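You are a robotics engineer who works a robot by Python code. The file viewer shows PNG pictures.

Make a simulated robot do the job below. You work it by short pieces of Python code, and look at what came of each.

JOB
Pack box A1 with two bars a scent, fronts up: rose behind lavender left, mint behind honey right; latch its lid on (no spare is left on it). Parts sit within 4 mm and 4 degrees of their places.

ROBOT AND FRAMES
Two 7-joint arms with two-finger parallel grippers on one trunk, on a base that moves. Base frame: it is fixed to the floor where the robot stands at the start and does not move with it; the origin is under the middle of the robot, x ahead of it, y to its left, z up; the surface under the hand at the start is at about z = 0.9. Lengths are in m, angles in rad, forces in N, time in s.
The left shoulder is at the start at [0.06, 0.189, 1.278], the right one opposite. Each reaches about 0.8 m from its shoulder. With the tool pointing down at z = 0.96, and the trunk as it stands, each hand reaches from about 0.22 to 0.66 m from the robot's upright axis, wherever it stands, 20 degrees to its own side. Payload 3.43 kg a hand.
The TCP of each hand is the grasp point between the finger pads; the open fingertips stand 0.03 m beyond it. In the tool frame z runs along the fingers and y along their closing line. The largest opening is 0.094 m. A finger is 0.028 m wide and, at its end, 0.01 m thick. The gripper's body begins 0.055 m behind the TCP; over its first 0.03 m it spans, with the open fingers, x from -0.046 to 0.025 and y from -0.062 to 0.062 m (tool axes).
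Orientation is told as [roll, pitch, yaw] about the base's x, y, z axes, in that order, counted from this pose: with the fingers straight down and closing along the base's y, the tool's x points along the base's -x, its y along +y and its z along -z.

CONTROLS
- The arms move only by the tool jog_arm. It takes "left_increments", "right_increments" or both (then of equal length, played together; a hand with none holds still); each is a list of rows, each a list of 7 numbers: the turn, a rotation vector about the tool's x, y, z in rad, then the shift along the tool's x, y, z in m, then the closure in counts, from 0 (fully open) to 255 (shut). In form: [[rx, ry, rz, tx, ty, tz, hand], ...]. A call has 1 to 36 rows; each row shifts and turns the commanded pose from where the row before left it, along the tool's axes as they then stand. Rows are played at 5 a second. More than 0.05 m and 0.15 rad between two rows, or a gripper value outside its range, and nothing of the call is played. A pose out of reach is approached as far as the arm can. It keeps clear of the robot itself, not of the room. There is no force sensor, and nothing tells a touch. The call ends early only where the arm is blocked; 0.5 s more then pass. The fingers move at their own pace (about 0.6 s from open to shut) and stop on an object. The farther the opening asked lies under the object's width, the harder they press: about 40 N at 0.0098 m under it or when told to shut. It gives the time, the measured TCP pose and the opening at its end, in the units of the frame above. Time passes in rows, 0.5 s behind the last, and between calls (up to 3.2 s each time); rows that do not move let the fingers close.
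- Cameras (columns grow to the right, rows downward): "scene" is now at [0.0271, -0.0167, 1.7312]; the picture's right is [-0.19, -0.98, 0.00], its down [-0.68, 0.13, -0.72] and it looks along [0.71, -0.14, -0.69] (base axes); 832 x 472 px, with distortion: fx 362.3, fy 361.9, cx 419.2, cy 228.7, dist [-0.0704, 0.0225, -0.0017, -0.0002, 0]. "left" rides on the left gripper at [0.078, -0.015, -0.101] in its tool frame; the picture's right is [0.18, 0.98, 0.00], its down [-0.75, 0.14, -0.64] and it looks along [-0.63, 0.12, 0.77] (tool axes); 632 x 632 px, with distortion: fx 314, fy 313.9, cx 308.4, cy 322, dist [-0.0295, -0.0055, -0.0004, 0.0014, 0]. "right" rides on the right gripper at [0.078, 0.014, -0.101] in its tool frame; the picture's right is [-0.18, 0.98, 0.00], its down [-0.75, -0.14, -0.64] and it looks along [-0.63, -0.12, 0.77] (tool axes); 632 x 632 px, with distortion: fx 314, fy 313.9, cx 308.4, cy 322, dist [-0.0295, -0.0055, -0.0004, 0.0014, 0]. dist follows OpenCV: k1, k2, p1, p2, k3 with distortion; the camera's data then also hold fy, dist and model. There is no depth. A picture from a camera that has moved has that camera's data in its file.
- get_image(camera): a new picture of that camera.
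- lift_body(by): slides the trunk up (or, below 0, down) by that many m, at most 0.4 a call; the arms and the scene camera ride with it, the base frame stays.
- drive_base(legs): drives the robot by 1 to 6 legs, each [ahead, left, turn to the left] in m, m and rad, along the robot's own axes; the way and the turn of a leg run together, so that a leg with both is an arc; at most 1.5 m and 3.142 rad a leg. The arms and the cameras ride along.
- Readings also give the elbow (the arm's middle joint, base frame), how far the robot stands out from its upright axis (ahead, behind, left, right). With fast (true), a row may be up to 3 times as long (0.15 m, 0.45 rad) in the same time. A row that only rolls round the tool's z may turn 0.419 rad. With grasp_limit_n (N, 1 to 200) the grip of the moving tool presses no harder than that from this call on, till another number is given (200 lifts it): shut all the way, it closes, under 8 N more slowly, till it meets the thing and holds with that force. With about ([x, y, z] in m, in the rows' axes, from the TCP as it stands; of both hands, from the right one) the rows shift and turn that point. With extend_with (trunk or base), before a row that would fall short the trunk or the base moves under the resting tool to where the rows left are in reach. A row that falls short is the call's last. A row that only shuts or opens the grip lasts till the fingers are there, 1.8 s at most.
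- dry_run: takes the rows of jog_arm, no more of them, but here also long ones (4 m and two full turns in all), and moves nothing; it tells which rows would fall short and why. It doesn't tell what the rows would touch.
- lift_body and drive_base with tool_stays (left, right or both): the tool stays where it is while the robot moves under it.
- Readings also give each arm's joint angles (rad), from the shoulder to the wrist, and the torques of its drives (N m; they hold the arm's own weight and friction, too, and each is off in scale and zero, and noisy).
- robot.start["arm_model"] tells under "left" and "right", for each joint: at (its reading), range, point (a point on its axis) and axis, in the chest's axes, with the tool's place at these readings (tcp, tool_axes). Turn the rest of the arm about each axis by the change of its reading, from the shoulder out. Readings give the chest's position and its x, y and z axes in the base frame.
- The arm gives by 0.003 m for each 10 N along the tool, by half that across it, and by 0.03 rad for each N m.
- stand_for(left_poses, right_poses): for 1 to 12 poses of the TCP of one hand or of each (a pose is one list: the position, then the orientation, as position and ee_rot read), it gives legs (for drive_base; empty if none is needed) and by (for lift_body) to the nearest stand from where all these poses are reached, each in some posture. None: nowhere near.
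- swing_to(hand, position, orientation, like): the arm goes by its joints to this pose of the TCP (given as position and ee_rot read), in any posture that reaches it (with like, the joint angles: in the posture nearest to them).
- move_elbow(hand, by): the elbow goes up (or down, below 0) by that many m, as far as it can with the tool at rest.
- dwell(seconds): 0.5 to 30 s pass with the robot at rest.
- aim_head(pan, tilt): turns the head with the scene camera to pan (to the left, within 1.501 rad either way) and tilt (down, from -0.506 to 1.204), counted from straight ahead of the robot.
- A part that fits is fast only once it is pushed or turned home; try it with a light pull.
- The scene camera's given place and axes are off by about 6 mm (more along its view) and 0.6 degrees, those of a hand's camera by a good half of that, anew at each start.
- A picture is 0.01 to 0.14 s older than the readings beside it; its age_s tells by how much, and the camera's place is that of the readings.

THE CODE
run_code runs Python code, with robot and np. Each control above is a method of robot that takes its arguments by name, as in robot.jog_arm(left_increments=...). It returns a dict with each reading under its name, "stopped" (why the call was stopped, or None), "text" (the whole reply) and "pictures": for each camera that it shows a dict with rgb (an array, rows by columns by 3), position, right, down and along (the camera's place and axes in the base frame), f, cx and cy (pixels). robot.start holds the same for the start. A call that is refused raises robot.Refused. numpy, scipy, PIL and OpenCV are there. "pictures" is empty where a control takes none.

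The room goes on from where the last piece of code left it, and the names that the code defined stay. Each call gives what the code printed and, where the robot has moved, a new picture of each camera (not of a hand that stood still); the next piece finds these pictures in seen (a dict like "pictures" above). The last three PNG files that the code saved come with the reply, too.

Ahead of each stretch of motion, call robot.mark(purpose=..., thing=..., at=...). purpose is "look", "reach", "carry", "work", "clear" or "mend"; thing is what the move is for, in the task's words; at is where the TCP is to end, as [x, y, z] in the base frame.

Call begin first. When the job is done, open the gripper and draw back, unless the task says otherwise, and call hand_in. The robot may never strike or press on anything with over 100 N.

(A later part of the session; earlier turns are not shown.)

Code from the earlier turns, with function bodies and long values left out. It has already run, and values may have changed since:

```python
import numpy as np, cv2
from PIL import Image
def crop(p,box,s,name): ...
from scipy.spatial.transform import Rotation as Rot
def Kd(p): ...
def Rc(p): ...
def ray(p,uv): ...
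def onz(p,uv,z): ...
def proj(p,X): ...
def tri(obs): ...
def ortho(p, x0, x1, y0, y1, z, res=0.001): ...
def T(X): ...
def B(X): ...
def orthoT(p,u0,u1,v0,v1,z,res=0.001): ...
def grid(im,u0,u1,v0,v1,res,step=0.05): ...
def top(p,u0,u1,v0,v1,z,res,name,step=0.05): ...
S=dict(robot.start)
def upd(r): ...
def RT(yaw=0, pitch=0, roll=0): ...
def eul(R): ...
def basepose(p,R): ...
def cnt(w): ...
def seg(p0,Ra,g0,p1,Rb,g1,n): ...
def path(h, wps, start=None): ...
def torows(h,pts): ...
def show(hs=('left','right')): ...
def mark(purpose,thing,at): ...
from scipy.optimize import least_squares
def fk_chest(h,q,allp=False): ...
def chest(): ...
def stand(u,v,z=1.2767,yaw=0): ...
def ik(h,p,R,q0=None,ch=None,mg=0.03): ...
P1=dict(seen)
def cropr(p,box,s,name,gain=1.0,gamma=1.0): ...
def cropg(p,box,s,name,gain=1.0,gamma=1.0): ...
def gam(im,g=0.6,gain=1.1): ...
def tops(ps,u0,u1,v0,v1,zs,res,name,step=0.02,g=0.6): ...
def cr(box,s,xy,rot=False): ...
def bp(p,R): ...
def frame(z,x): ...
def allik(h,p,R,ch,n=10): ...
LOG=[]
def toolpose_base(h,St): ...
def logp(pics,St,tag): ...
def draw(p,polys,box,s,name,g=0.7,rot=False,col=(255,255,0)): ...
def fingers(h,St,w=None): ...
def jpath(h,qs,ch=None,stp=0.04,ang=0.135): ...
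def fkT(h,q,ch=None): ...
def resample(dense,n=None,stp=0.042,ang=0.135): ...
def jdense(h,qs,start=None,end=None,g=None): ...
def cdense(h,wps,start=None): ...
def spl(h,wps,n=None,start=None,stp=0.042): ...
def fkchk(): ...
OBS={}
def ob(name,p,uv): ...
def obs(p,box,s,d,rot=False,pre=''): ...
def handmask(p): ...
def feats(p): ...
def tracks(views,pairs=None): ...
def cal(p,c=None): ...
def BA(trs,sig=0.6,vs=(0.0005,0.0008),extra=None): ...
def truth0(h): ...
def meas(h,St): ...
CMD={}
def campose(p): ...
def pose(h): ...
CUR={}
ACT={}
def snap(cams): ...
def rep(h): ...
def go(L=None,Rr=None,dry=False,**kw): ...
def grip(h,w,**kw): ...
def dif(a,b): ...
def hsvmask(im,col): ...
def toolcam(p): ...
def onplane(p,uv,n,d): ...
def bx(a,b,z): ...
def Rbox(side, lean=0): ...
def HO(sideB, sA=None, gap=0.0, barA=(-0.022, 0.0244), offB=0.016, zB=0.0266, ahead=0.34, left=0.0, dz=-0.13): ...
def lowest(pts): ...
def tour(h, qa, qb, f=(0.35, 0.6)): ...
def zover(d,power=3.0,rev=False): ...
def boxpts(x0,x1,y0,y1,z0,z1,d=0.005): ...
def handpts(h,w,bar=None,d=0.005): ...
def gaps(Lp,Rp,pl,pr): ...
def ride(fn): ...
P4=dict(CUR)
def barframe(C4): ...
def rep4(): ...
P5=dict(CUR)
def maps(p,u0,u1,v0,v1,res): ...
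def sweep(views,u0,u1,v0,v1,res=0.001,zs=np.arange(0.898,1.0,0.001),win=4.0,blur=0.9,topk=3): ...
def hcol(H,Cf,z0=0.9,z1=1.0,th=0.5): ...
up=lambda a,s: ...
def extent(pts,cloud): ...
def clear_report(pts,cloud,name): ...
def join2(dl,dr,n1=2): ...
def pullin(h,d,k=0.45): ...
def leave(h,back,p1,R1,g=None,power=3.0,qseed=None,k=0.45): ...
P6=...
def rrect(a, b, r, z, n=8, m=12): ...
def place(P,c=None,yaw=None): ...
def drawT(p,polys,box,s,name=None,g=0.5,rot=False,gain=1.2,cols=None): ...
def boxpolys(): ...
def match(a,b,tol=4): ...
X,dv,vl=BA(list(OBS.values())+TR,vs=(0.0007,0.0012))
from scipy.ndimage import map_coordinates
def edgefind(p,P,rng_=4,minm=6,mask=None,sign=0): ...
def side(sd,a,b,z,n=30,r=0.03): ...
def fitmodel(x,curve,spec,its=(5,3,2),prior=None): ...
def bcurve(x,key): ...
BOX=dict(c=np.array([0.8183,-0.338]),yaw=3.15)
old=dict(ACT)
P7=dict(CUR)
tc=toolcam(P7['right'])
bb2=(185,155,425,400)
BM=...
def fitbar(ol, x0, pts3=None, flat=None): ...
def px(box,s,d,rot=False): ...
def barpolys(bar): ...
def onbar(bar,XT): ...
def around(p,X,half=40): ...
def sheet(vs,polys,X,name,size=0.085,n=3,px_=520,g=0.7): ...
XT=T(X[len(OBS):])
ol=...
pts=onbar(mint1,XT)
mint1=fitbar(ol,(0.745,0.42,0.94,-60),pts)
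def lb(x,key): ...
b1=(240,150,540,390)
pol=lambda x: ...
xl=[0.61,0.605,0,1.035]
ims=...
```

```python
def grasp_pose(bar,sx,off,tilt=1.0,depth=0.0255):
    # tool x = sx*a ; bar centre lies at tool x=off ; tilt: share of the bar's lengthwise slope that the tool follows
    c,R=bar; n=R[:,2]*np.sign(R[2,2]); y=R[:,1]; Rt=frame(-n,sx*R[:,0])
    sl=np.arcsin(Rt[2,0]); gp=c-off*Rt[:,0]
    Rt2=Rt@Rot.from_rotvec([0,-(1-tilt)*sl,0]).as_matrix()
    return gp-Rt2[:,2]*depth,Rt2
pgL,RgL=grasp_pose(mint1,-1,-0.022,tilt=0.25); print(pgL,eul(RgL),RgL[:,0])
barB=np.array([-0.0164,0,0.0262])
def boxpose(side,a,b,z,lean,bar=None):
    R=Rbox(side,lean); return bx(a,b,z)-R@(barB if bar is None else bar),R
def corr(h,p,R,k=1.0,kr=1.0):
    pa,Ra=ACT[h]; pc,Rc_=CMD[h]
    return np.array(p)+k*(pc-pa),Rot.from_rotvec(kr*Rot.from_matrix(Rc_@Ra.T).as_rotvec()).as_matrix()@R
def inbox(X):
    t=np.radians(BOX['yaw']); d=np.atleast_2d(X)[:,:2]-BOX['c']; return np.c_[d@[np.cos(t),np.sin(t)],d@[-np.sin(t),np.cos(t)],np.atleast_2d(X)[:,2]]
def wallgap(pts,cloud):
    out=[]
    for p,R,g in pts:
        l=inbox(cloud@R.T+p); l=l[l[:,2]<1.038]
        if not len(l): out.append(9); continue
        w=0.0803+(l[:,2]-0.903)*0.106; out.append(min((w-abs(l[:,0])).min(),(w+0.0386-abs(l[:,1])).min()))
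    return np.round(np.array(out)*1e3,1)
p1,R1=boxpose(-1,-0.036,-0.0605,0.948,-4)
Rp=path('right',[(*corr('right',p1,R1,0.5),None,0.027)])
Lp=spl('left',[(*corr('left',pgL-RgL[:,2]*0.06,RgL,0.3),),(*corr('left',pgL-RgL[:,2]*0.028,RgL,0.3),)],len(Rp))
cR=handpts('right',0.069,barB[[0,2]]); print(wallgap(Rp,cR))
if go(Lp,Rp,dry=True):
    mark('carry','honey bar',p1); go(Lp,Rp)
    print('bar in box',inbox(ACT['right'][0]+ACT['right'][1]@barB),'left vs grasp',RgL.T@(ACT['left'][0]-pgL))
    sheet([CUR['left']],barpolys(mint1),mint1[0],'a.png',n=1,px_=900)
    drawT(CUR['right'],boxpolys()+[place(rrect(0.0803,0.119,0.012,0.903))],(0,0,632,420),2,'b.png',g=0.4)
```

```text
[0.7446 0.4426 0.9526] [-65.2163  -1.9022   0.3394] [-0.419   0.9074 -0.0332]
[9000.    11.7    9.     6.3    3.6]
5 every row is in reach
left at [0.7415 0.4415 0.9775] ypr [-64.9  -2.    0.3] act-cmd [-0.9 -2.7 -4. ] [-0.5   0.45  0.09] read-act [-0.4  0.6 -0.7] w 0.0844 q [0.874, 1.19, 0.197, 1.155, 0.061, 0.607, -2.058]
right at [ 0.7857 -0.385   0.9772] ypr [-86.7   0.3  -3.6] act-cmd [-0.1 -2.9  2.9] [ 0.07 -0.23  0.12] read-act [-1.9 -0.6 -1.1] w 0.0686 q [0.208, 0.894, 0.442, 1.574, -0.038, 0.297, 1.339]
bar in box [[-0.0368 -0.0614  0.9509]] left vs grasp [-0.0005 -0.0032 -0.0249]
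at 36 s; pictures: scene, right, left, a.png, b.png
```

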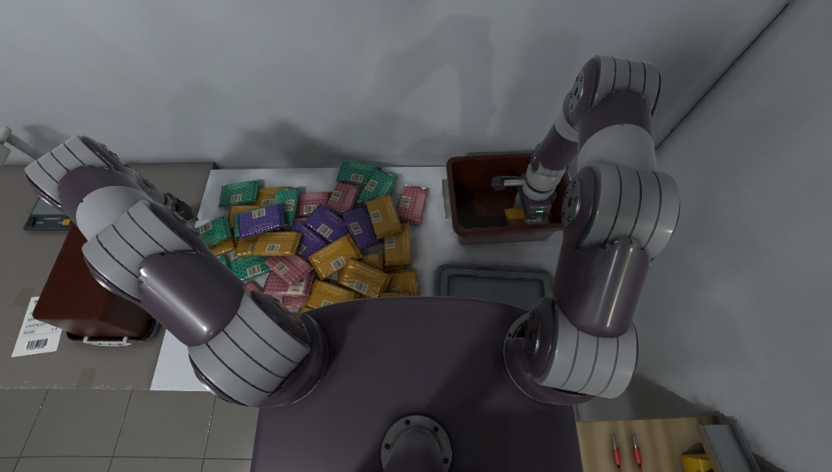

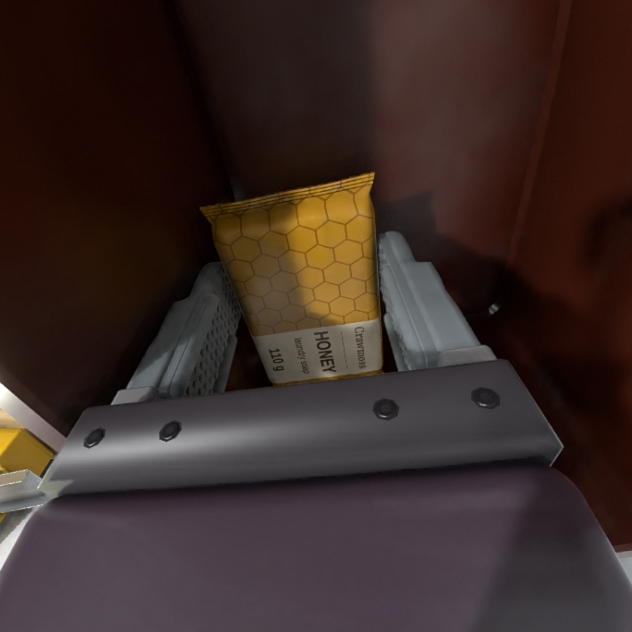

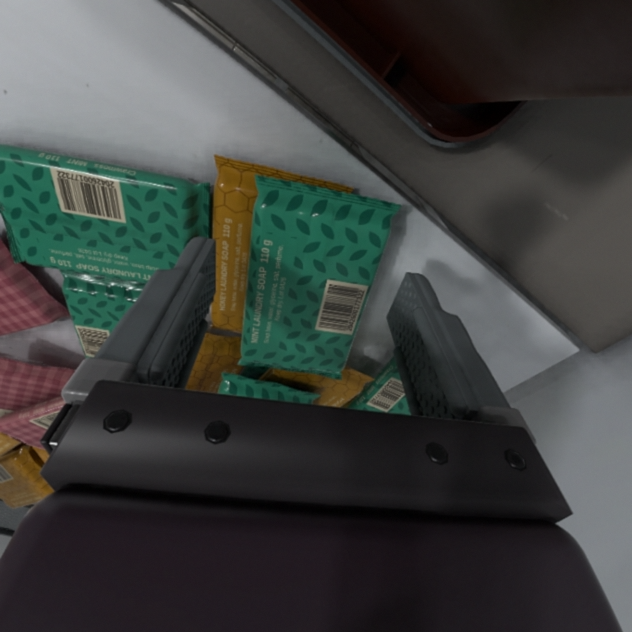

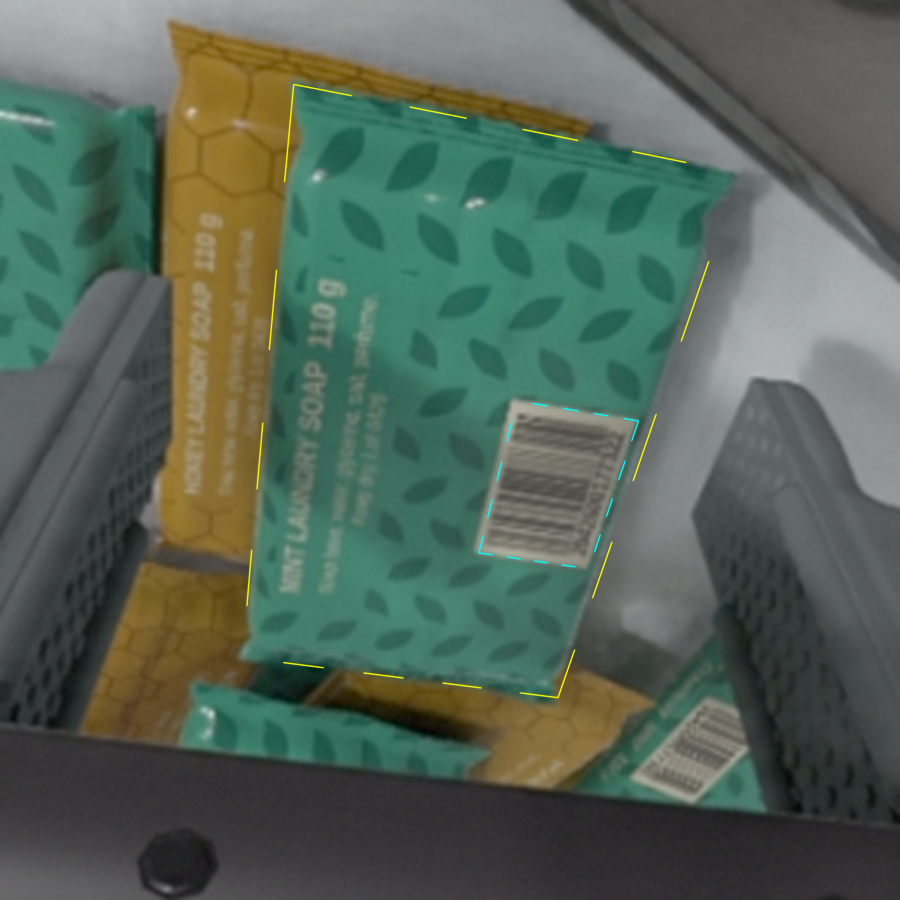

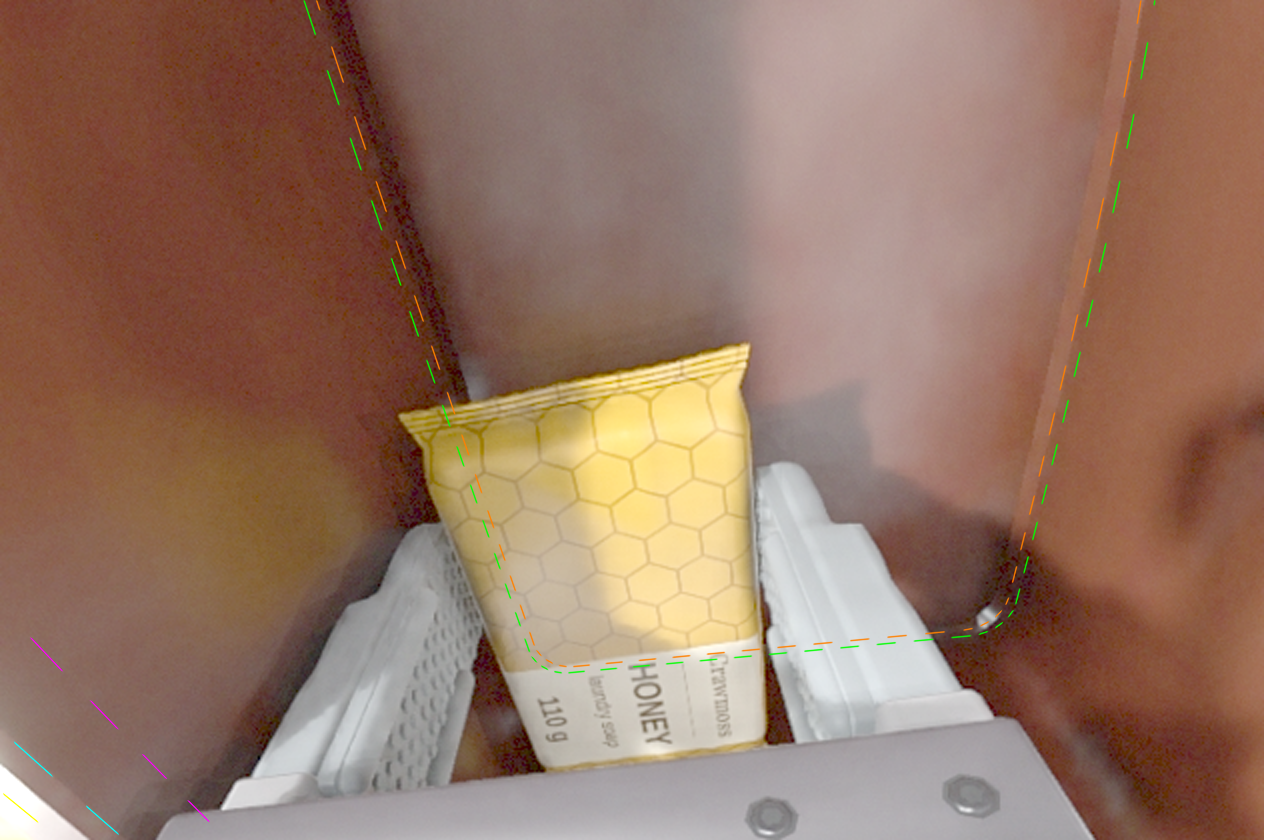

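```python
p1,R1=boxpose(-1,-0.036,-0.058,0.9145,-3.5)
print(wallgap([(p1,R1,0)],cR))
Rp=path('right',[(*corr('right',p1,R1,0.9),None,4)])
Lp=path('left',[(*corr('left',pgL,RgL,0.9),None,4)])
mark('carry','honey bar',p1); go(Lp,Rp)
print('bar in box',inbox(ACT['right'][0]+ACT['right'][1]@barB),'left vs grasp',RgL.T@(ACT['left'][0]-pgL))
sheet([CUR['left']],barpolys(mint1),mint1[0],'a.png',n=1,px_=900)
floor=lambda:[place(rrect(0.0803,0.119,0.012,0.903)),place(rrect(0.094,0.1325,0.013,1.034))]
drawT(CUR['right'],floor(),(0,0,632,420),2,'b.png',g=0.4);
```

```text
[0.8]
left at [0.7456 0.4435 0.9515] ypr [-65.5  -1.8   0.7] act-cmd [ 0.2 -1.5 -4.7] [-0.28  0.14 -0.14] read-act [-1.3  0.9  0.2] w 0.0844 q [0.871, 1.269, 0.192, 1.089, 0.063, 0.592, -2.066]
right at [ 0.7859 -0.3793  0.9387] ypr [-87.2  -0.1  -4. ] act-cmd [-0.4 -0.4  0.7] [-0.04  0.25 -0.24] read-act [-0.8  0.1 -0.4] w 0.0686 q [0.188, 1.005, 0.45, 1.489, -0.066, 0.265, 1.396]
bar in box [[-0.0366 -0.0559  0.9125]] left vs grasp [0.0004 0.0012 0.0011]
at 38 s; pictures: scene, right, left, a.png, b.png
```

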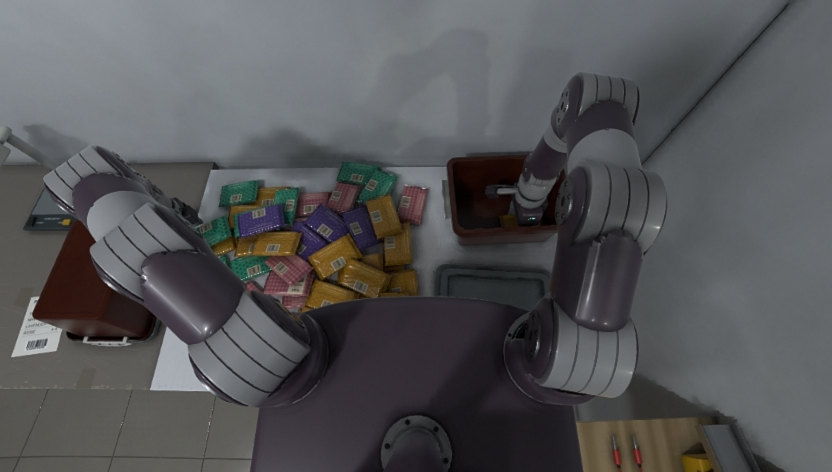

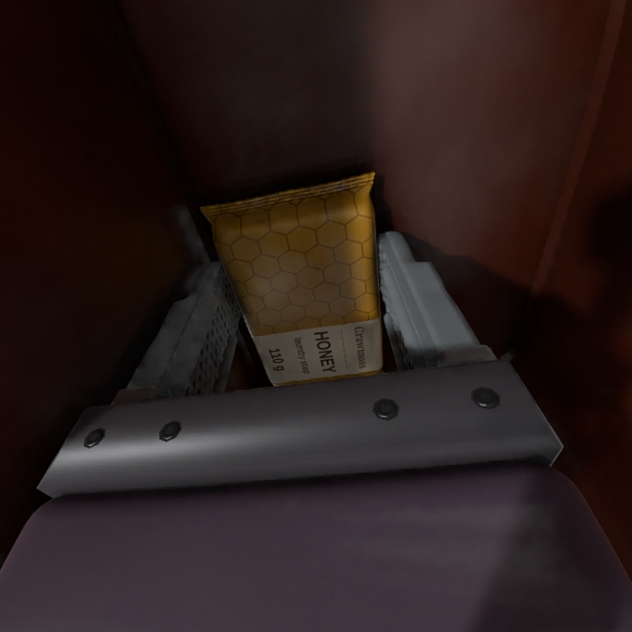

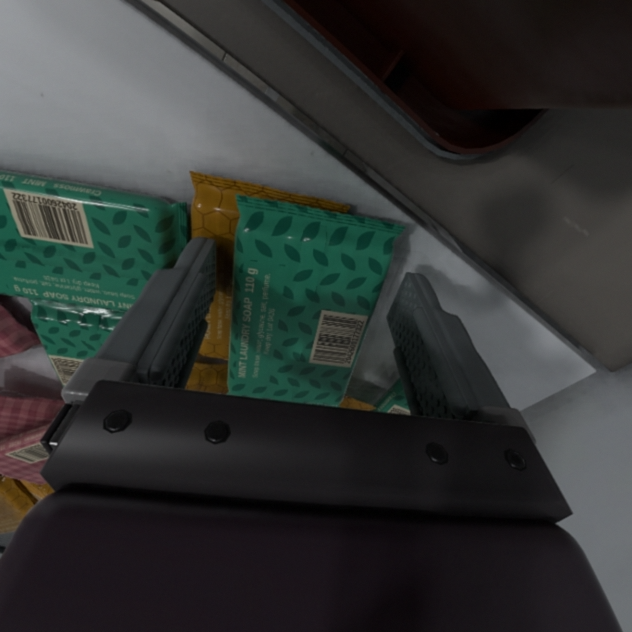

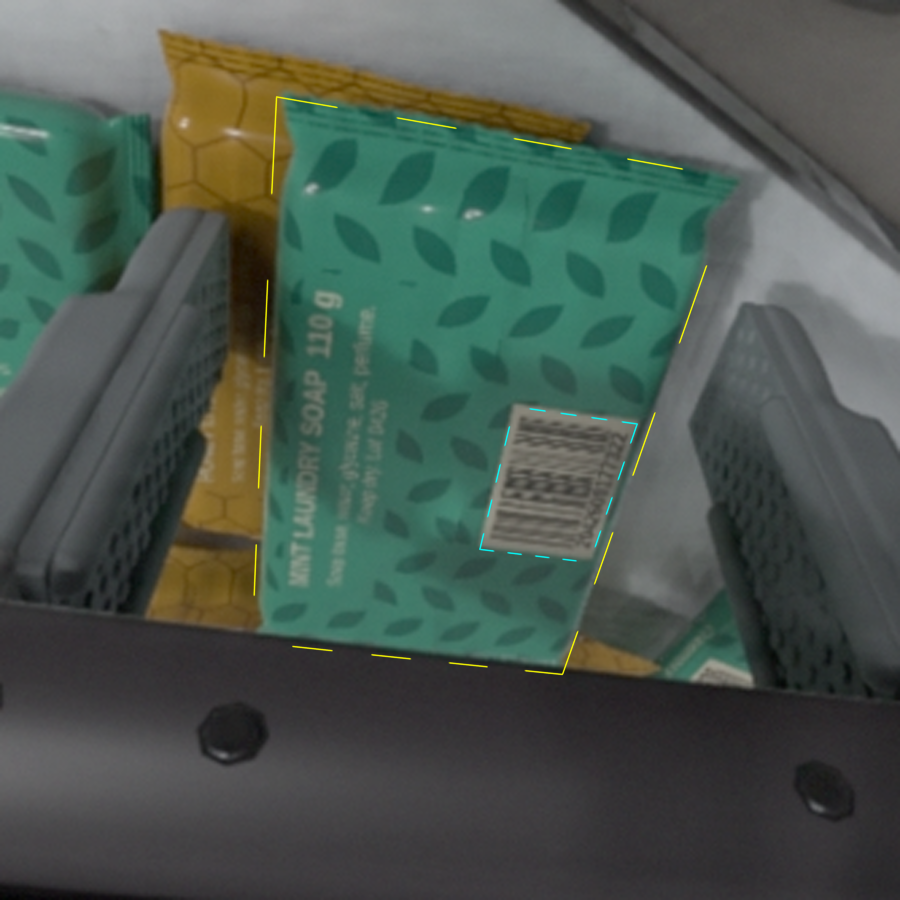

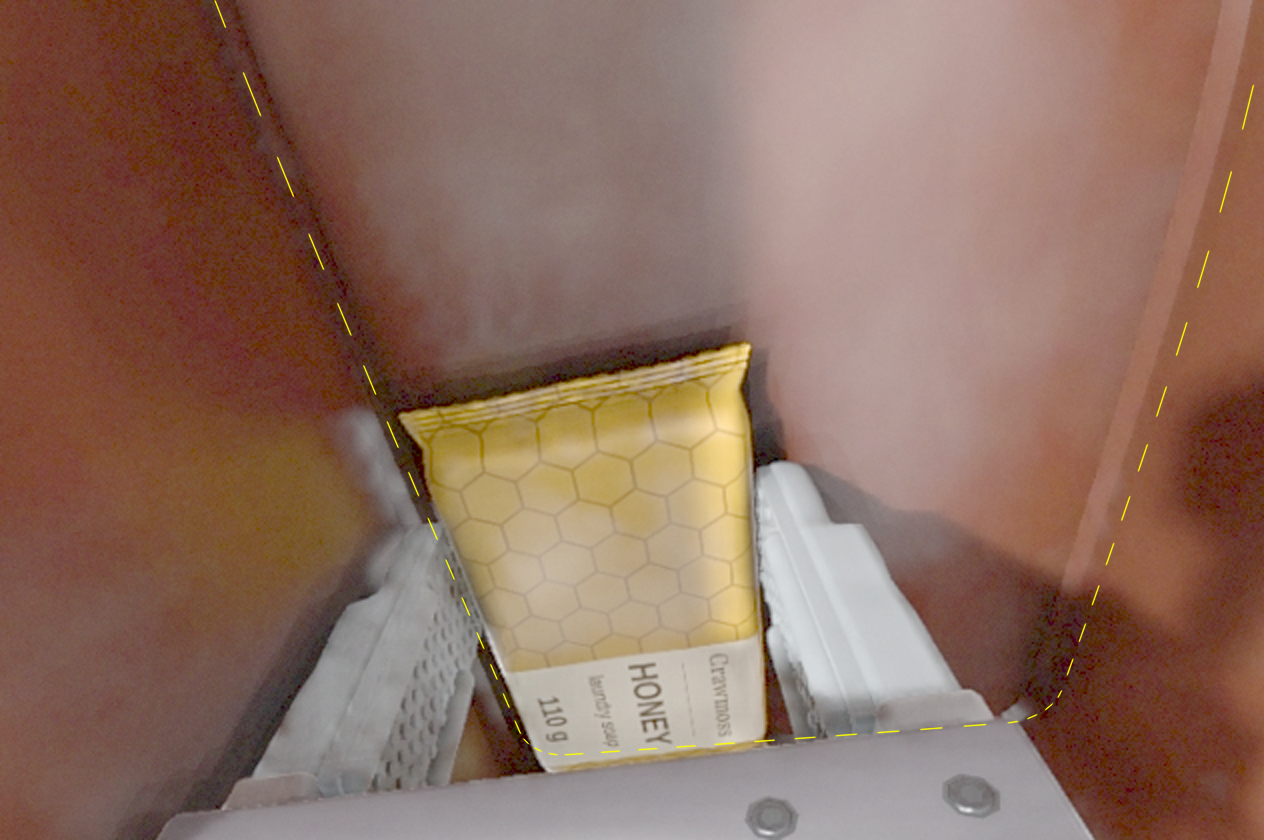

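```python
snap(['scene']); P8=dict(CUR)
def patchshift(a,b,cu,cv_,z,hu=0.02,hv=0.02,res=0.0005):
    A=[np.log(orthoT(cal(p),cu-hu-m,cu+hu+m,cv_-hv-m,cv_+hv+m,z,res).astype('f4')+15) for p,m in((a,0),(b,0.012))]
    r=cv2.matchTemplate(A[1],A[0],cv2.TM_CCOEFF_NORMED); i,j=np.unravel_index(r.argmax(),r.shape); n=0.012/res
    return np.round(np.array([-(i-n),-(j-n)])*res*1e3,1),round(float(r.max()),2)
def boxshift(a,b):
    for nm,X in(('BL',bx(0.095,0.135,1.034)),('FL',bx(-0.095,0.135,1.034)),('F',bx(-0.1,-0.05,1.034)),('lid',[0.675,-0.17,0.915]),('rose',[0.9,-0.11,0.915])):
        print(nm,patchshift(a,b,*X),end='  ')
    print()
boxshift(P6['scene'],P8['scene']); 
ims=[drawT(p,boxpolys()[:2],(430,135,590,255),5) for p in(P6['scene'],P8['scene'])]; Image.fromarray(np.hstack(ims)).save('a.png')
print(S['right_joint torques'])
def topbox(p,z,name,a=0.1,b0=-0.14,b1=0.14,res=0.0003,g=0.45,gain=1.25,ret=False):
    q=cal(p); t=np.radians(BOX['yaw']); Rb=Rot.from_euler('z',t).as_matrix()
    q['position']=Rb.T@(T(q['position'])-np.r_[BOX['c'],0])
    for k in('right','down','along'): q[k]=Rb.T@T(q[k])
    im=grid(gam(ortho(q,-a,a,b0,b1,z,res),g,gain),-a,a,b0,b1,res,0.02)
    if name: Image.fromarray(im).save(name)
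    return im
rr=[p for p in LOG if p['cam']=='right'][-3:]
Image.fromarray(np.hstack([topbox(p,0.903,None,b1=0.02) for p in rr])).save('b.png')
```

```text
BL (array([-2. , -1.5]), 0.99)  FL (array([-2.5,  0.5]), 1.0)  F (array([-4. , -8.5]), 0.96)  lid (array([ 0.5, -0. ]), 0.99)  rose (array([-0. , -0.5]), 0.97)  
[-0.09, -13.49, -7.59, -2.42, -0.04, 0.12, 0.01]
at 38 s; pictures: a.png, b.png
```

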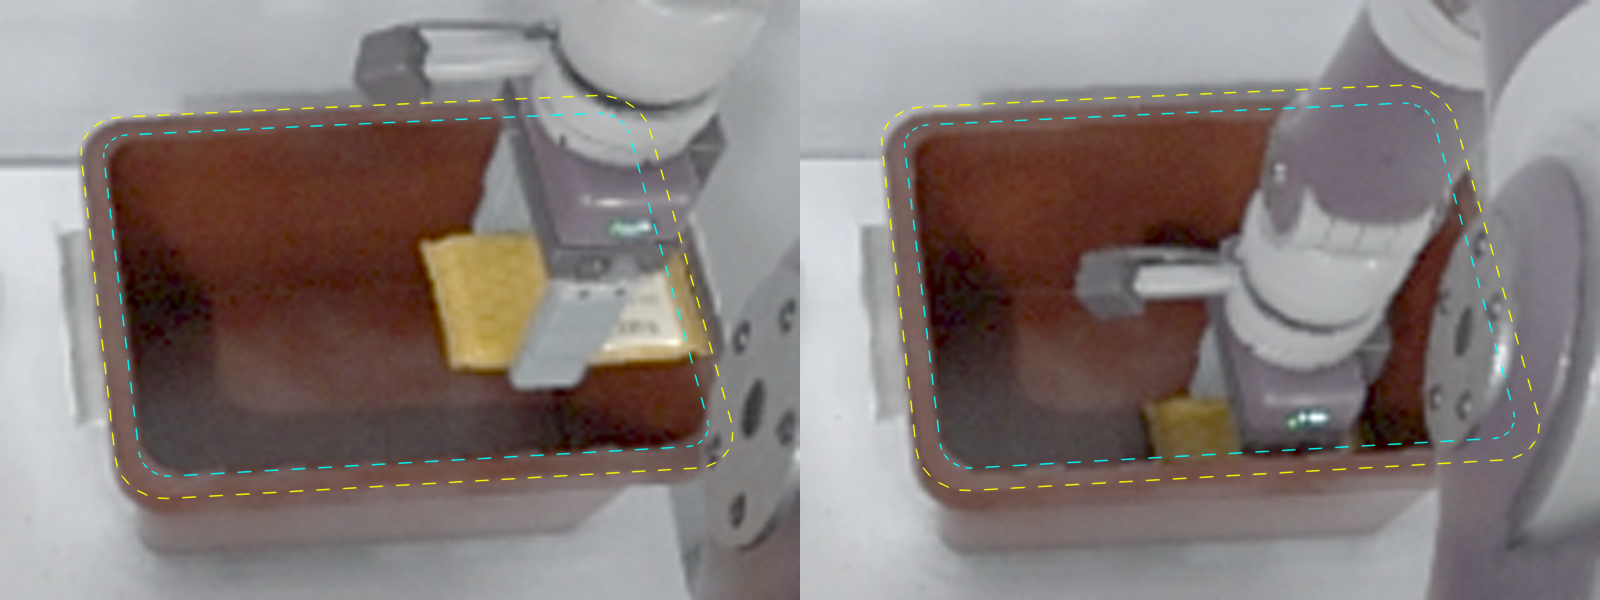

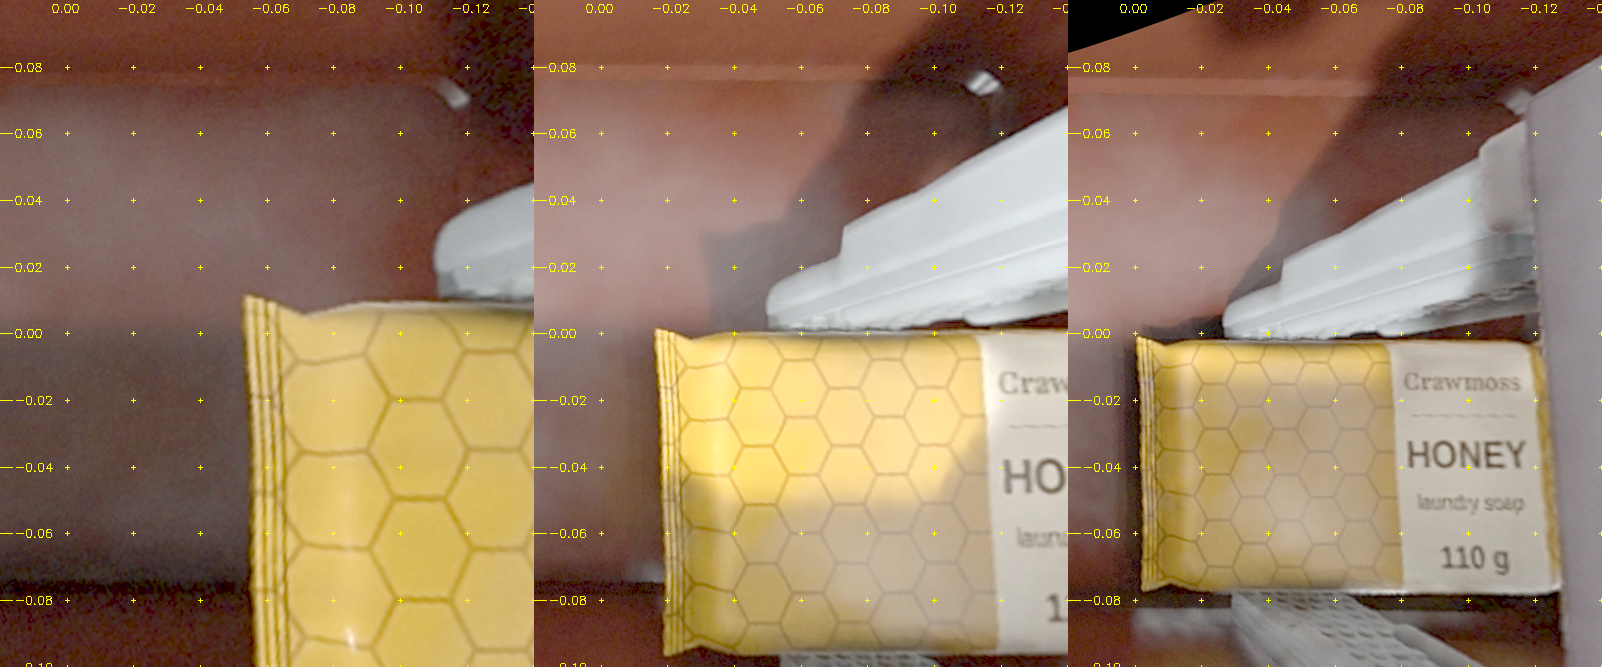

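```python
BOX=dict(c=np.array([0.8154,-0.3382]),yaw=2.5)
def wallgap(pts,cloud):
    out=[]
    for p,R,g in pts:
        cl_=cloud(0.094*(1-g/255)) if callable(cloud) else cloud
        l=inbox(cl_@R.T+p); l=l[l[:,2]<1.038]
        if not len(l): out.append(9); continue
        w=0.078+(l[:,2]-0.903)*0.11; out.append(min((w-abs(l[:,0])).min(),(w+0.0386-abs(l[:,1])).min()))
    return np.round(np.array(out)*1e3,1)
def fpose(side,fb,ac,zc,w,th,b):
    # pose from the inner edge of the centre-side fingertip; fb=-1 front row, +1 back row
    t=np.radians(th); a=ac+fb*(w/2*np.cos(t)-0.03*np.sin(t)); z=zc+w/2*np.sin(t)+0.03*np.cos(t)
    return bx(a,b,z),Rbox(side,fb*th),cnt(w)
def tipC(h,fb,w):
    p,R=ACT[h]; P=inbox(np.array([p+R@[0,s*w/2,0.03] for s in(1,-1)])); return P[np.argsort(fb*P[:,0])]
print(tipC('right',-1,0.069),inbox(ACT['right'][0]+ACT['right'][1]@barB))
mark('carry','honey bar',ACT['right'][0])
p,R=CMD['right']; d=bx(0.0005,-0.0035,0.001)-bx(0,0,0)
pL,RL=CMD['left']
go([(pL,RL,255.)]*5,path('right',[(p+d,None,None,2)]),grasp_limit_n=25)
print(tipC('right',-1,0.069),inbox(ACT['right'][0]+ACT['right'][1]@barB))
```

```text
[[ 0.0011 -0.0397  0.9063]
 [-0.0678 -0.04    0.9111]] [[-0.033  -0.0562  0.9125]]
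left at [0.7464 0.4442 0.9525] ypr [-65.4  -1.9   0.5] act-cmd [ 1.  -0.8 -3.7] [-0.41  0.33 -0.09] read-act [-1.9  0.1 -0.4] w 0.0684 q [0.871, 1.272, 0.188, 1.086, 0.059, 0.6, -2.063]
right at [ 0.7856 -0.3831  0.9373] ypr [-87.1  -0.1  -4.1] act-cmd [-1.4 -0.7 -1.7] [-0.05  0.38 -0.12] read-act [-0.5  0.2  1.5] w 0.0686 q [0.197, 1.005, 0.45, 1.487, -0.072, 0.265, 1.393]
[[ 0.0005 -0.0433  0.9049]
 [-0.0683 -0.0438  0.9098]] [[-0.0335 -0.06    0.9112]]
at 40 s; pictures: scene, right, left
```

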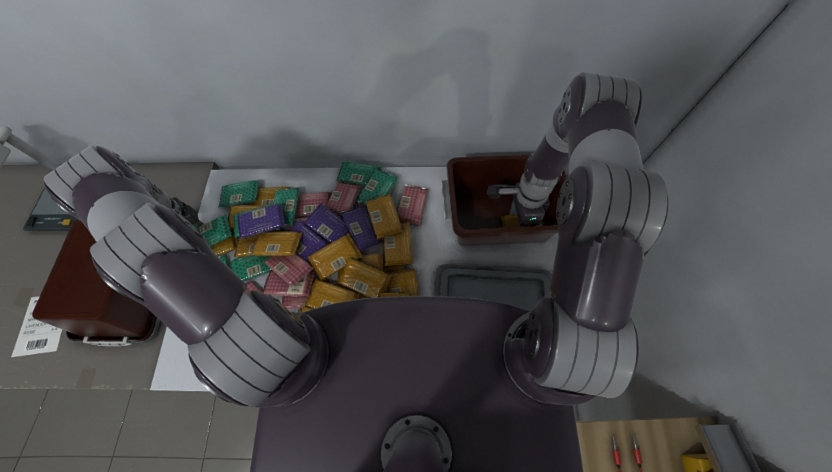

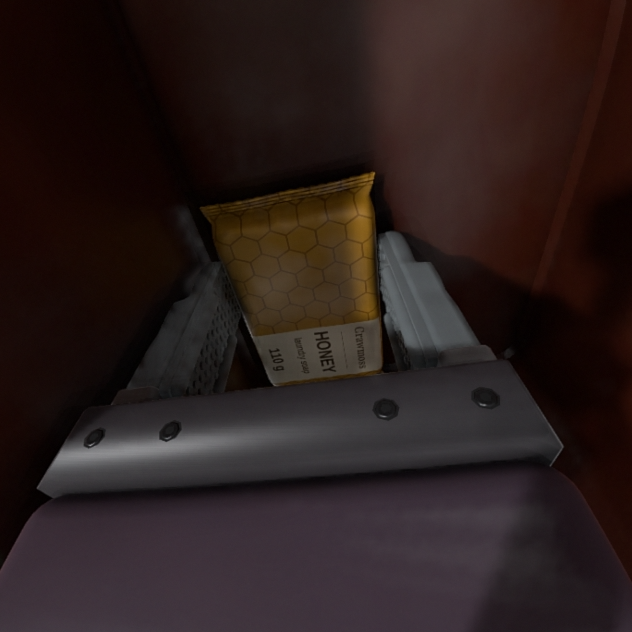

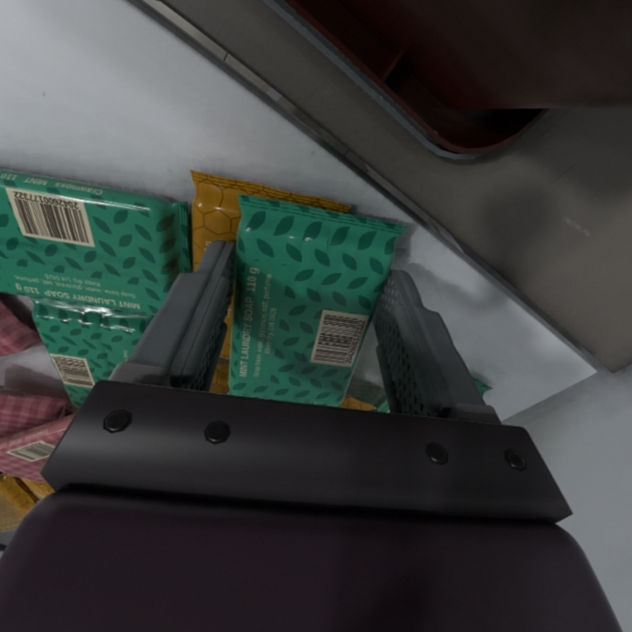

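```python
def tuckpath(side,fb,ac,zf,b0,b1,a_end,th0=4,k=0.6):
    # ac: present inner edge of centre-side finger (box a); zf: level the bar lies on
    W=[(fpose(side,fb,ac-fb*0.0055,zf+0.0045,0.0745,th0,b0),2),
       (fpose(side,fb,ac-fb*0.0055,zf+0.0085,0.0745,9,b1),2),
       (fpose(side,fb,ac-fb*0.0055,zf+0.0085,0.0745,9,b1),1),
       (fpose(side,fb,a_end,zf+0.0085,0.063,9,b1),3),
       (fpose(side,fb,a_end,zf+0.0085,0.063,9,b1),1),
       (fpose(side,fb,a_end-fb*0.003,zf+0.0085+0.004,0.063,9,b1),1),
       (fpose(side,fb,a_end-fb*0.008,zf+0.0085+0.035,0.063,7,b1),2)]
    return W
def runW(h,W,k=0.6):
    pts=[]; p,R=CMD[h]; g=None
    for (p1,R1,g1),n in W:
        p1,R1=corr(h,p1,R1,k,k); pts+=seg(p,R,g1 if g is None else g,p1,R1,g1,n); p,R,g=p1,R1,g1
    return pts
W=tuckpath(-1,-1,0.0005,0.903,-0.0435,-0.051,-0.0055)
print(wallgap([w[0] for w in W],lambda w:handpts('right',w)))
Rp=runW('right',W)
mark('work','honey bar',W[3][0][0])
go(None,Rp)
snap(['scene']); boxshift(P8['scene'],CUR['scene'])
topbox(CUR['right'],0.911,'a.png',b1=0.04,res=0.0002);
```

```text
[ 0.8  2.9  2.9  2.6  2.6  6.  13.8]
right at [ 0.7912 -0.3917  0.9818] ypr [-87.5   0.1  -7. ] act-cmd [-2.2 -1.9  0.7] [ 0.1   0.25 -0.07] read-act [-2.1  1.8  1. ] w 0.0638 q [0.209, 0.918, 0.41, 1.518, -0.07, 0.415, 1.382]
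BL (array([-8. , -2.5]), 0.98)  FL (array([-8.5, -1.5]), 0.99)  F (array([-12. ,  -2.5]), 0.82)  lid (array([-0.5, -0. ]), 1.0)  rose (array([-0. , -0.5]), 0.99)
at 43 s; pictures: scene, right, a.png
```

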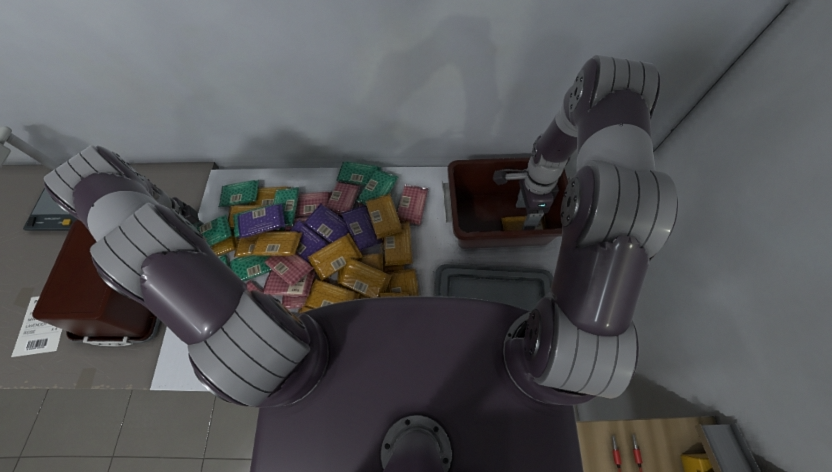

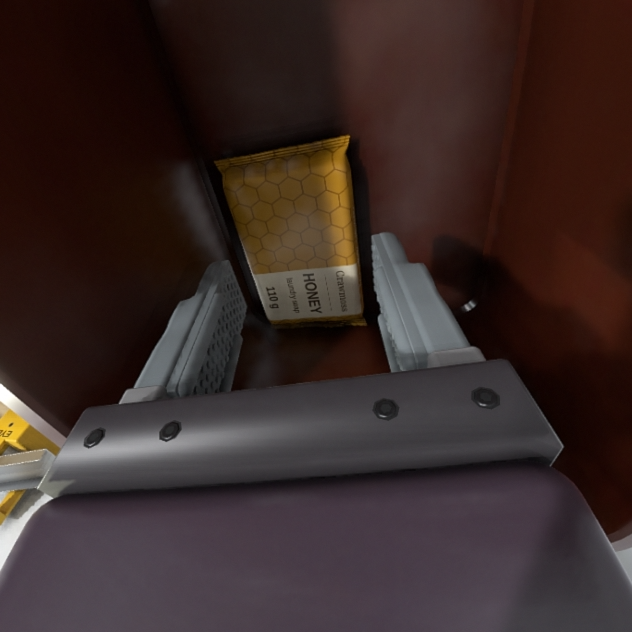

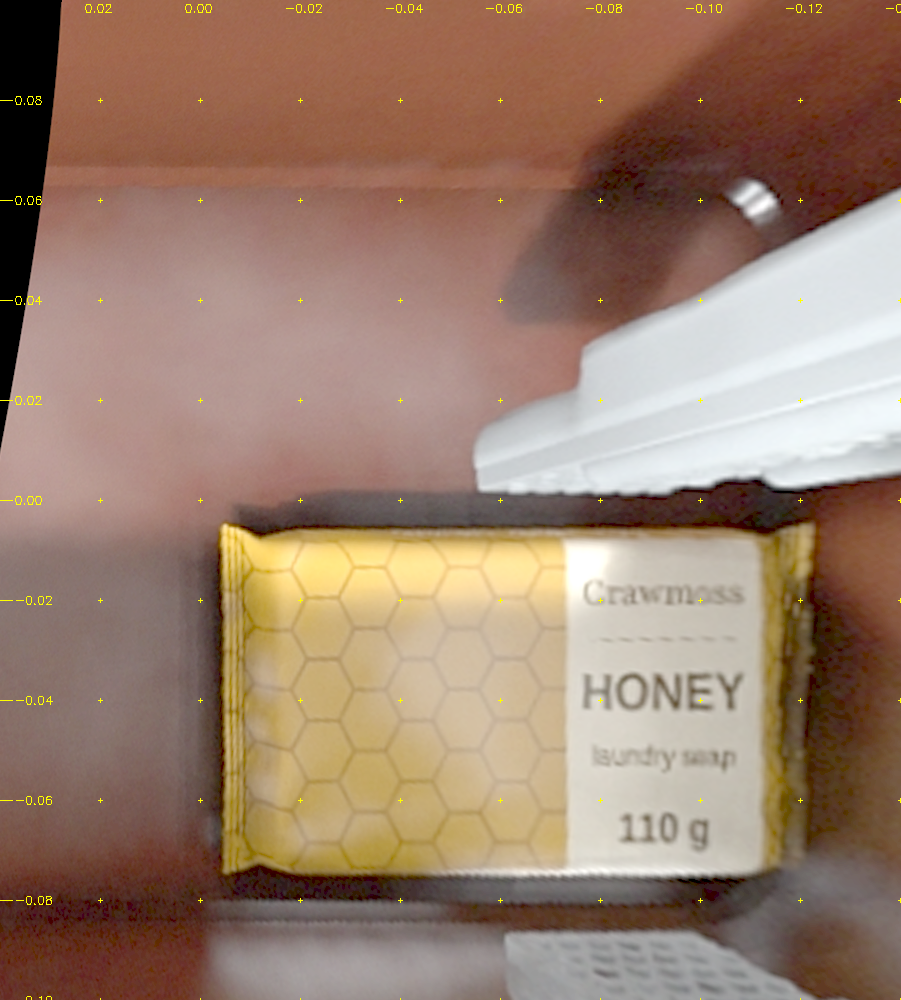

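```python
def redmask_ok(p):
    return np.full(p['rgb'].shape[:2],255,'u1')
def edgefit_scene(p,x0,keys=('oB','oL','iF','iL','iB','sF'),verbose=False):
    D=dict(o=(0.1037,0.1423,1.0349),i=(0.0925,0.131,1.0349),s=(0.104,0.1426,1.017),f=(0.0775,0.116,0.9015))
    def cur(x,key): a,b,z=D[key[0]]; return place(side(key[1],a,b,z,n=40),x[:2],np.degrees(x[2]))
    return cur
REFS=P6['scene']; REFB=(np.array([0.8193,-0.338]),3.15)
def boxtrack(p,x0=None,show_=False):
    # align the rim and front wall with the reference picture
    x0=np.r_[BOX['c'],np.radians(BOX['yaw'])] if x0 is None else np.array(x0)
    pts=[]
    for d in np.arange(-0.008,0.0201,0.002):
        P=rrect(0.1037-d,0.1423-d,max(0.022-d,0.004),1.0349); pts.append(P[~((P[:,0]>0.0)&(P[:,1]<-0.0))&(P[:,1]>-0.09)])
    P=np.vstack(pts)
    def samp(q,x):
        if 'g' not in q: q['g']=cv2.GaussianBlur(gam(q['rgb'],0.5,1.0).astype('f4'),(0,0),0.8)
        uv=proj(QC[id(q)],B(place(P,x[:2],np.degrees(x[2])))); return np.stack([map_coordinates(q['g'][...,k],[uv[:,1],uv[:,0]],order=1) for k in range(3)],1)
    QC={id(q):cal(q) for q in(p,REFS)}; ref=samp(REFS,np.r_[REFB[0],np.radians(REFB[1])])
    best=None
    for du in(-0.006,0,0.006):
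        f=lambda y:(samp(p,x0+(y[:3]-100)*[1e-3,1e-3,1e-2])*y[3]-ref).ravel()
        s=least_squares(f,np.r_[100+du*1e3,100,100,1],loss='cauchy',f_scale=5,diff_step=[2e-3,2e-3,2e-3,1e-3])
        if best is None or s.cost<best.cost: best=s
    x=x0+(best.x[:3]-100)*[1e-3,1e-3,1e-2]; print('box',x[:2],round(np.degrees(x[2]),2),'med',np.median(abs(best.fun)).round(1)); return dict(c=x[:2],yaw=np.degrees(x[2]))
print(boxtrack(P8['scene'])); BOX=boxtrack(CUR['scene'],[0.807,-0.34,np.radians(2.5)])
Image.fromarray(np.hstack([topbox(CUR['right'],z,None,b1=0.03,res=0.00025) for z in(0.9035,0.911)])).save('a.png')
```

```text
box [ 0.8159 -0.3382] 2.51 med 2.3
{'c': array([ 0.8159, -0.3382]), 'yaw': np.float64(2.5078365736015567)}
box [ 0.807  -0.3401] 2.11 med 3.0
at 43 s; pictures: a.png
```

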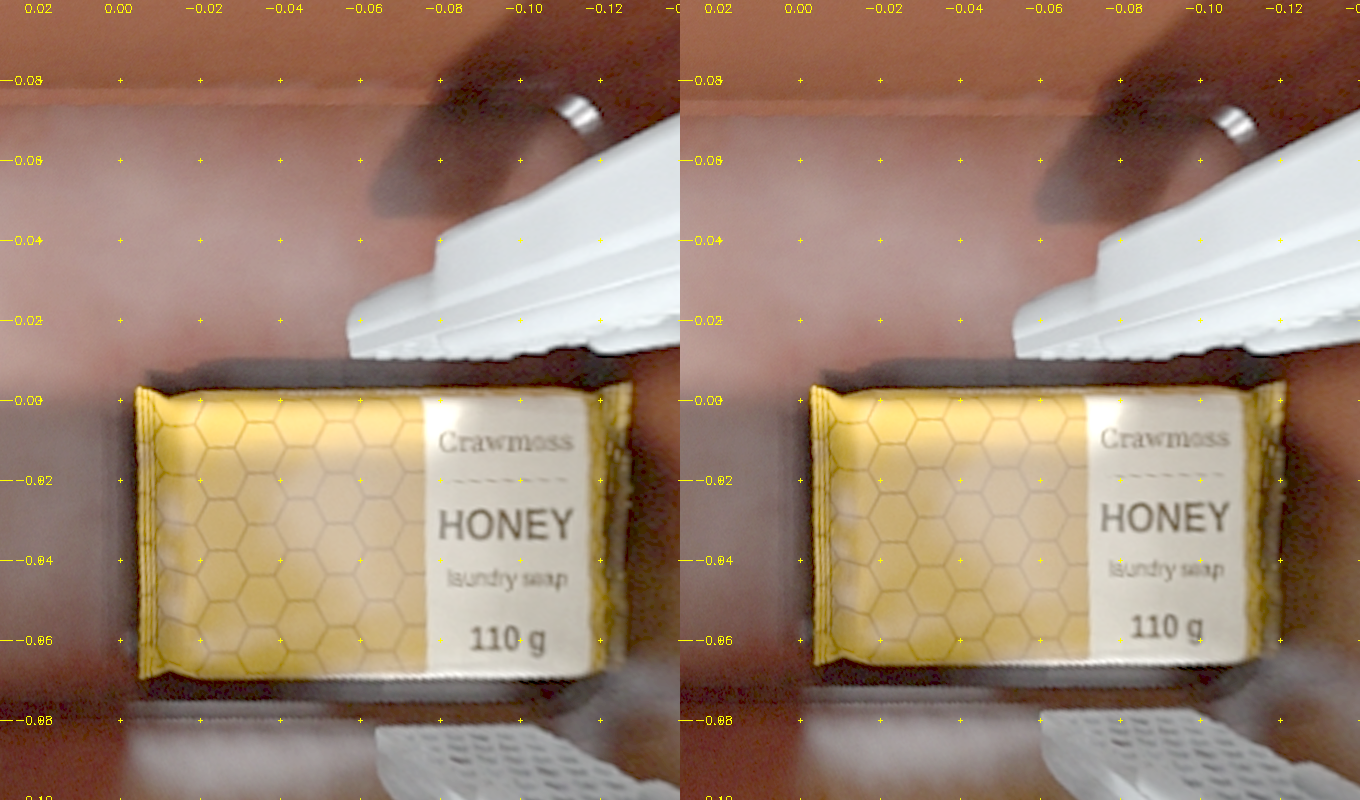

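```python
def spread_pose(side,fb,a,b,ztip,w,th=3):
    R=Rbox(side,fb*th); return bx(a,b,ztip)-R[:,2]*0.03,R,cnt(w)
W=[(spread_pose(-1,1,0.034,-0.058,0.94,0.046),3),(spread_pose(-1,1,0.041,-0.058,0.926,0.046),1),(spread_pose(-1,1,0.041,-0.058,0.9088,0.046),2),(spread_pose(-1,1,0.041,-0.058,0.9088,0.046),1),
   (spread_pose(-1,1,0.042,-0.058,0.9088,0.0635),3),(spread_pose(-1,1,0.042,-0.058,0.9088,0.0635),2),(spread_pose(-1,1,0.042,-0.058,0.9088,0.056),1),(spread_pose(-1,1,0.038,-0.056,0.96,0.056),2)]
print(wallgap([w[0] for w in W],lambda w:handpts('right',w)))
Rp=runW('right',W,0.6)
mark('mend','honey bar',W[2][0][0])
if go(None,Rp,dry=True):
    go(None,Rp); snap(['scene']); BOX=boxtrack(CUR['scene'])
    Image.fromarray(np.hstack([topbox(CUR['right'],z,None,b1=0.03,res=0.00025) for z in(0.9035,0.911)])).save('a.png')
```

```text
[14.7  6.1  4.3  4.3 -4.9 -4.9 -1.2  8.4]
15 every row is in reach
right at [ 0.8436 -0.3946  0.989 ] ypr [-87.9  -0.2   2.9] act-cmd [-3.2 -1.  -0.5] [-0.18  0.27 -0.02] read-act [-1.9 -0.6  1.5] w 0.0557 q [0.211, 0.92, 0.4, 1.456, 0.03, 0.316, 1.293]
box [ 0.8106 -0.3437] 5.18 med 3.7
at 47 s; pictures: scene, right, a.png
```

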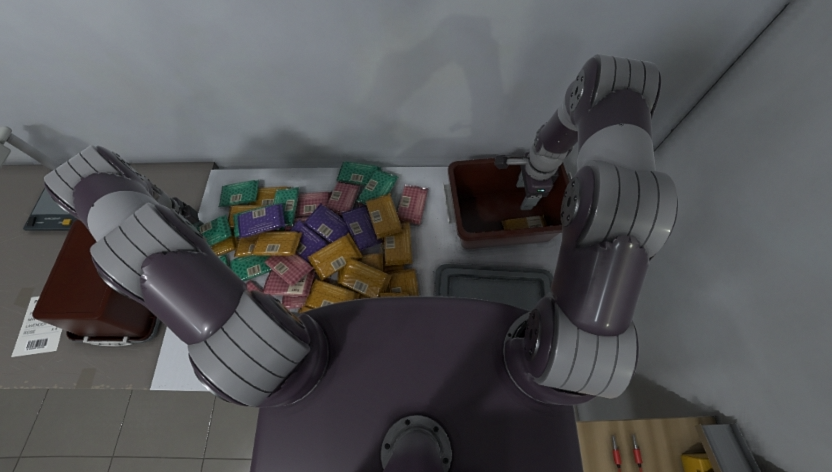

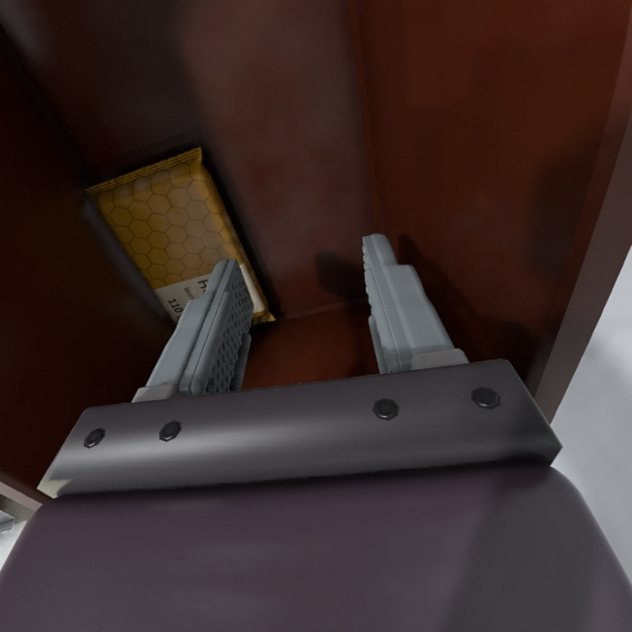

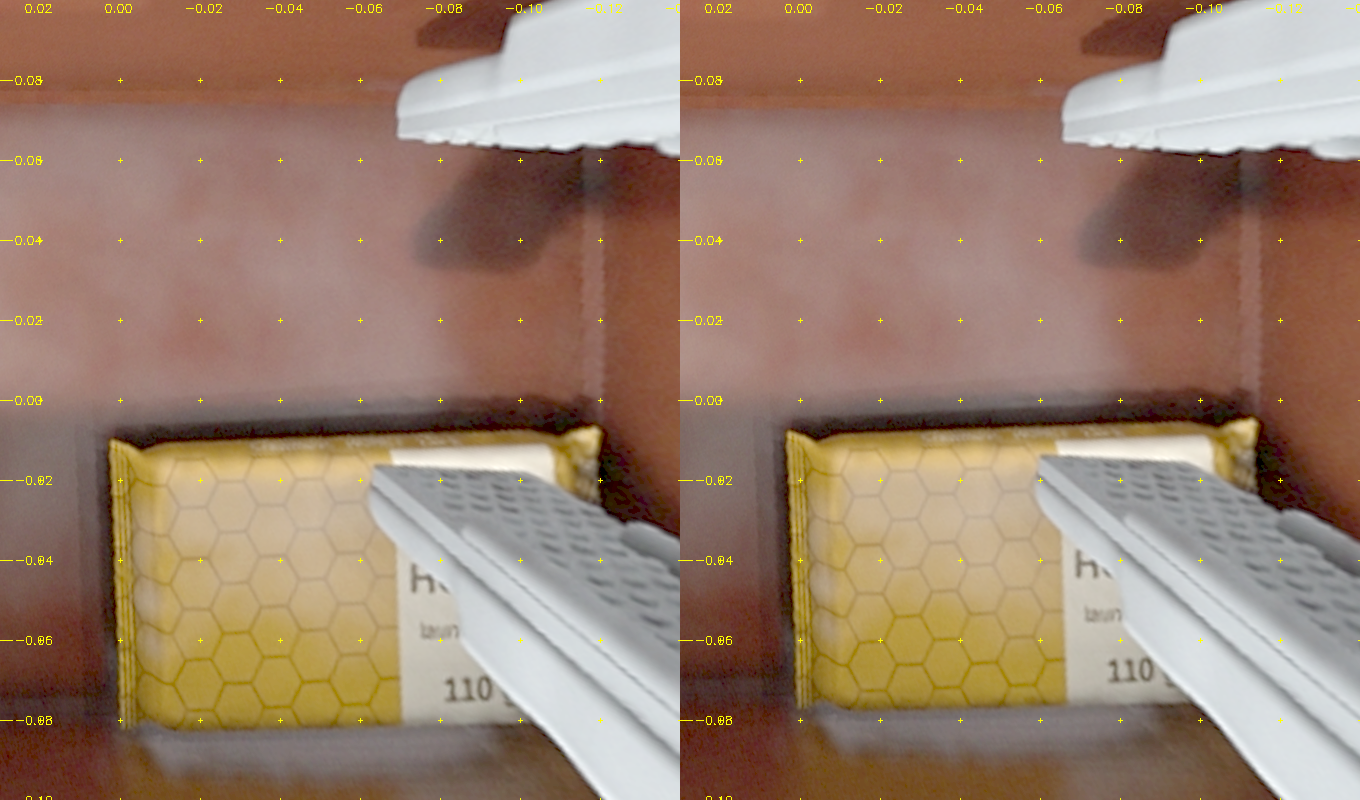

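```python
P9=dict(CUR)
def fl(): return [place(rrect(0.0742,0.1128,0.008,0.9035)),place(rrect(0.078,0.1166,0.012,0.9073)),place(rrect(0.1037,0.1423,0.022,1.0349)),place(rrect(0.0925,0.131,0.013,1.0349))]
drawT(P9['right'],fl(),(0,0,632,440),2.6,'a.png',g=0.45)
drawT(P9['scene'],fl()[2:],(430,135,590,255),7,'b.png');
```

```text
at 47 s; pictures: a.png, b.png
```

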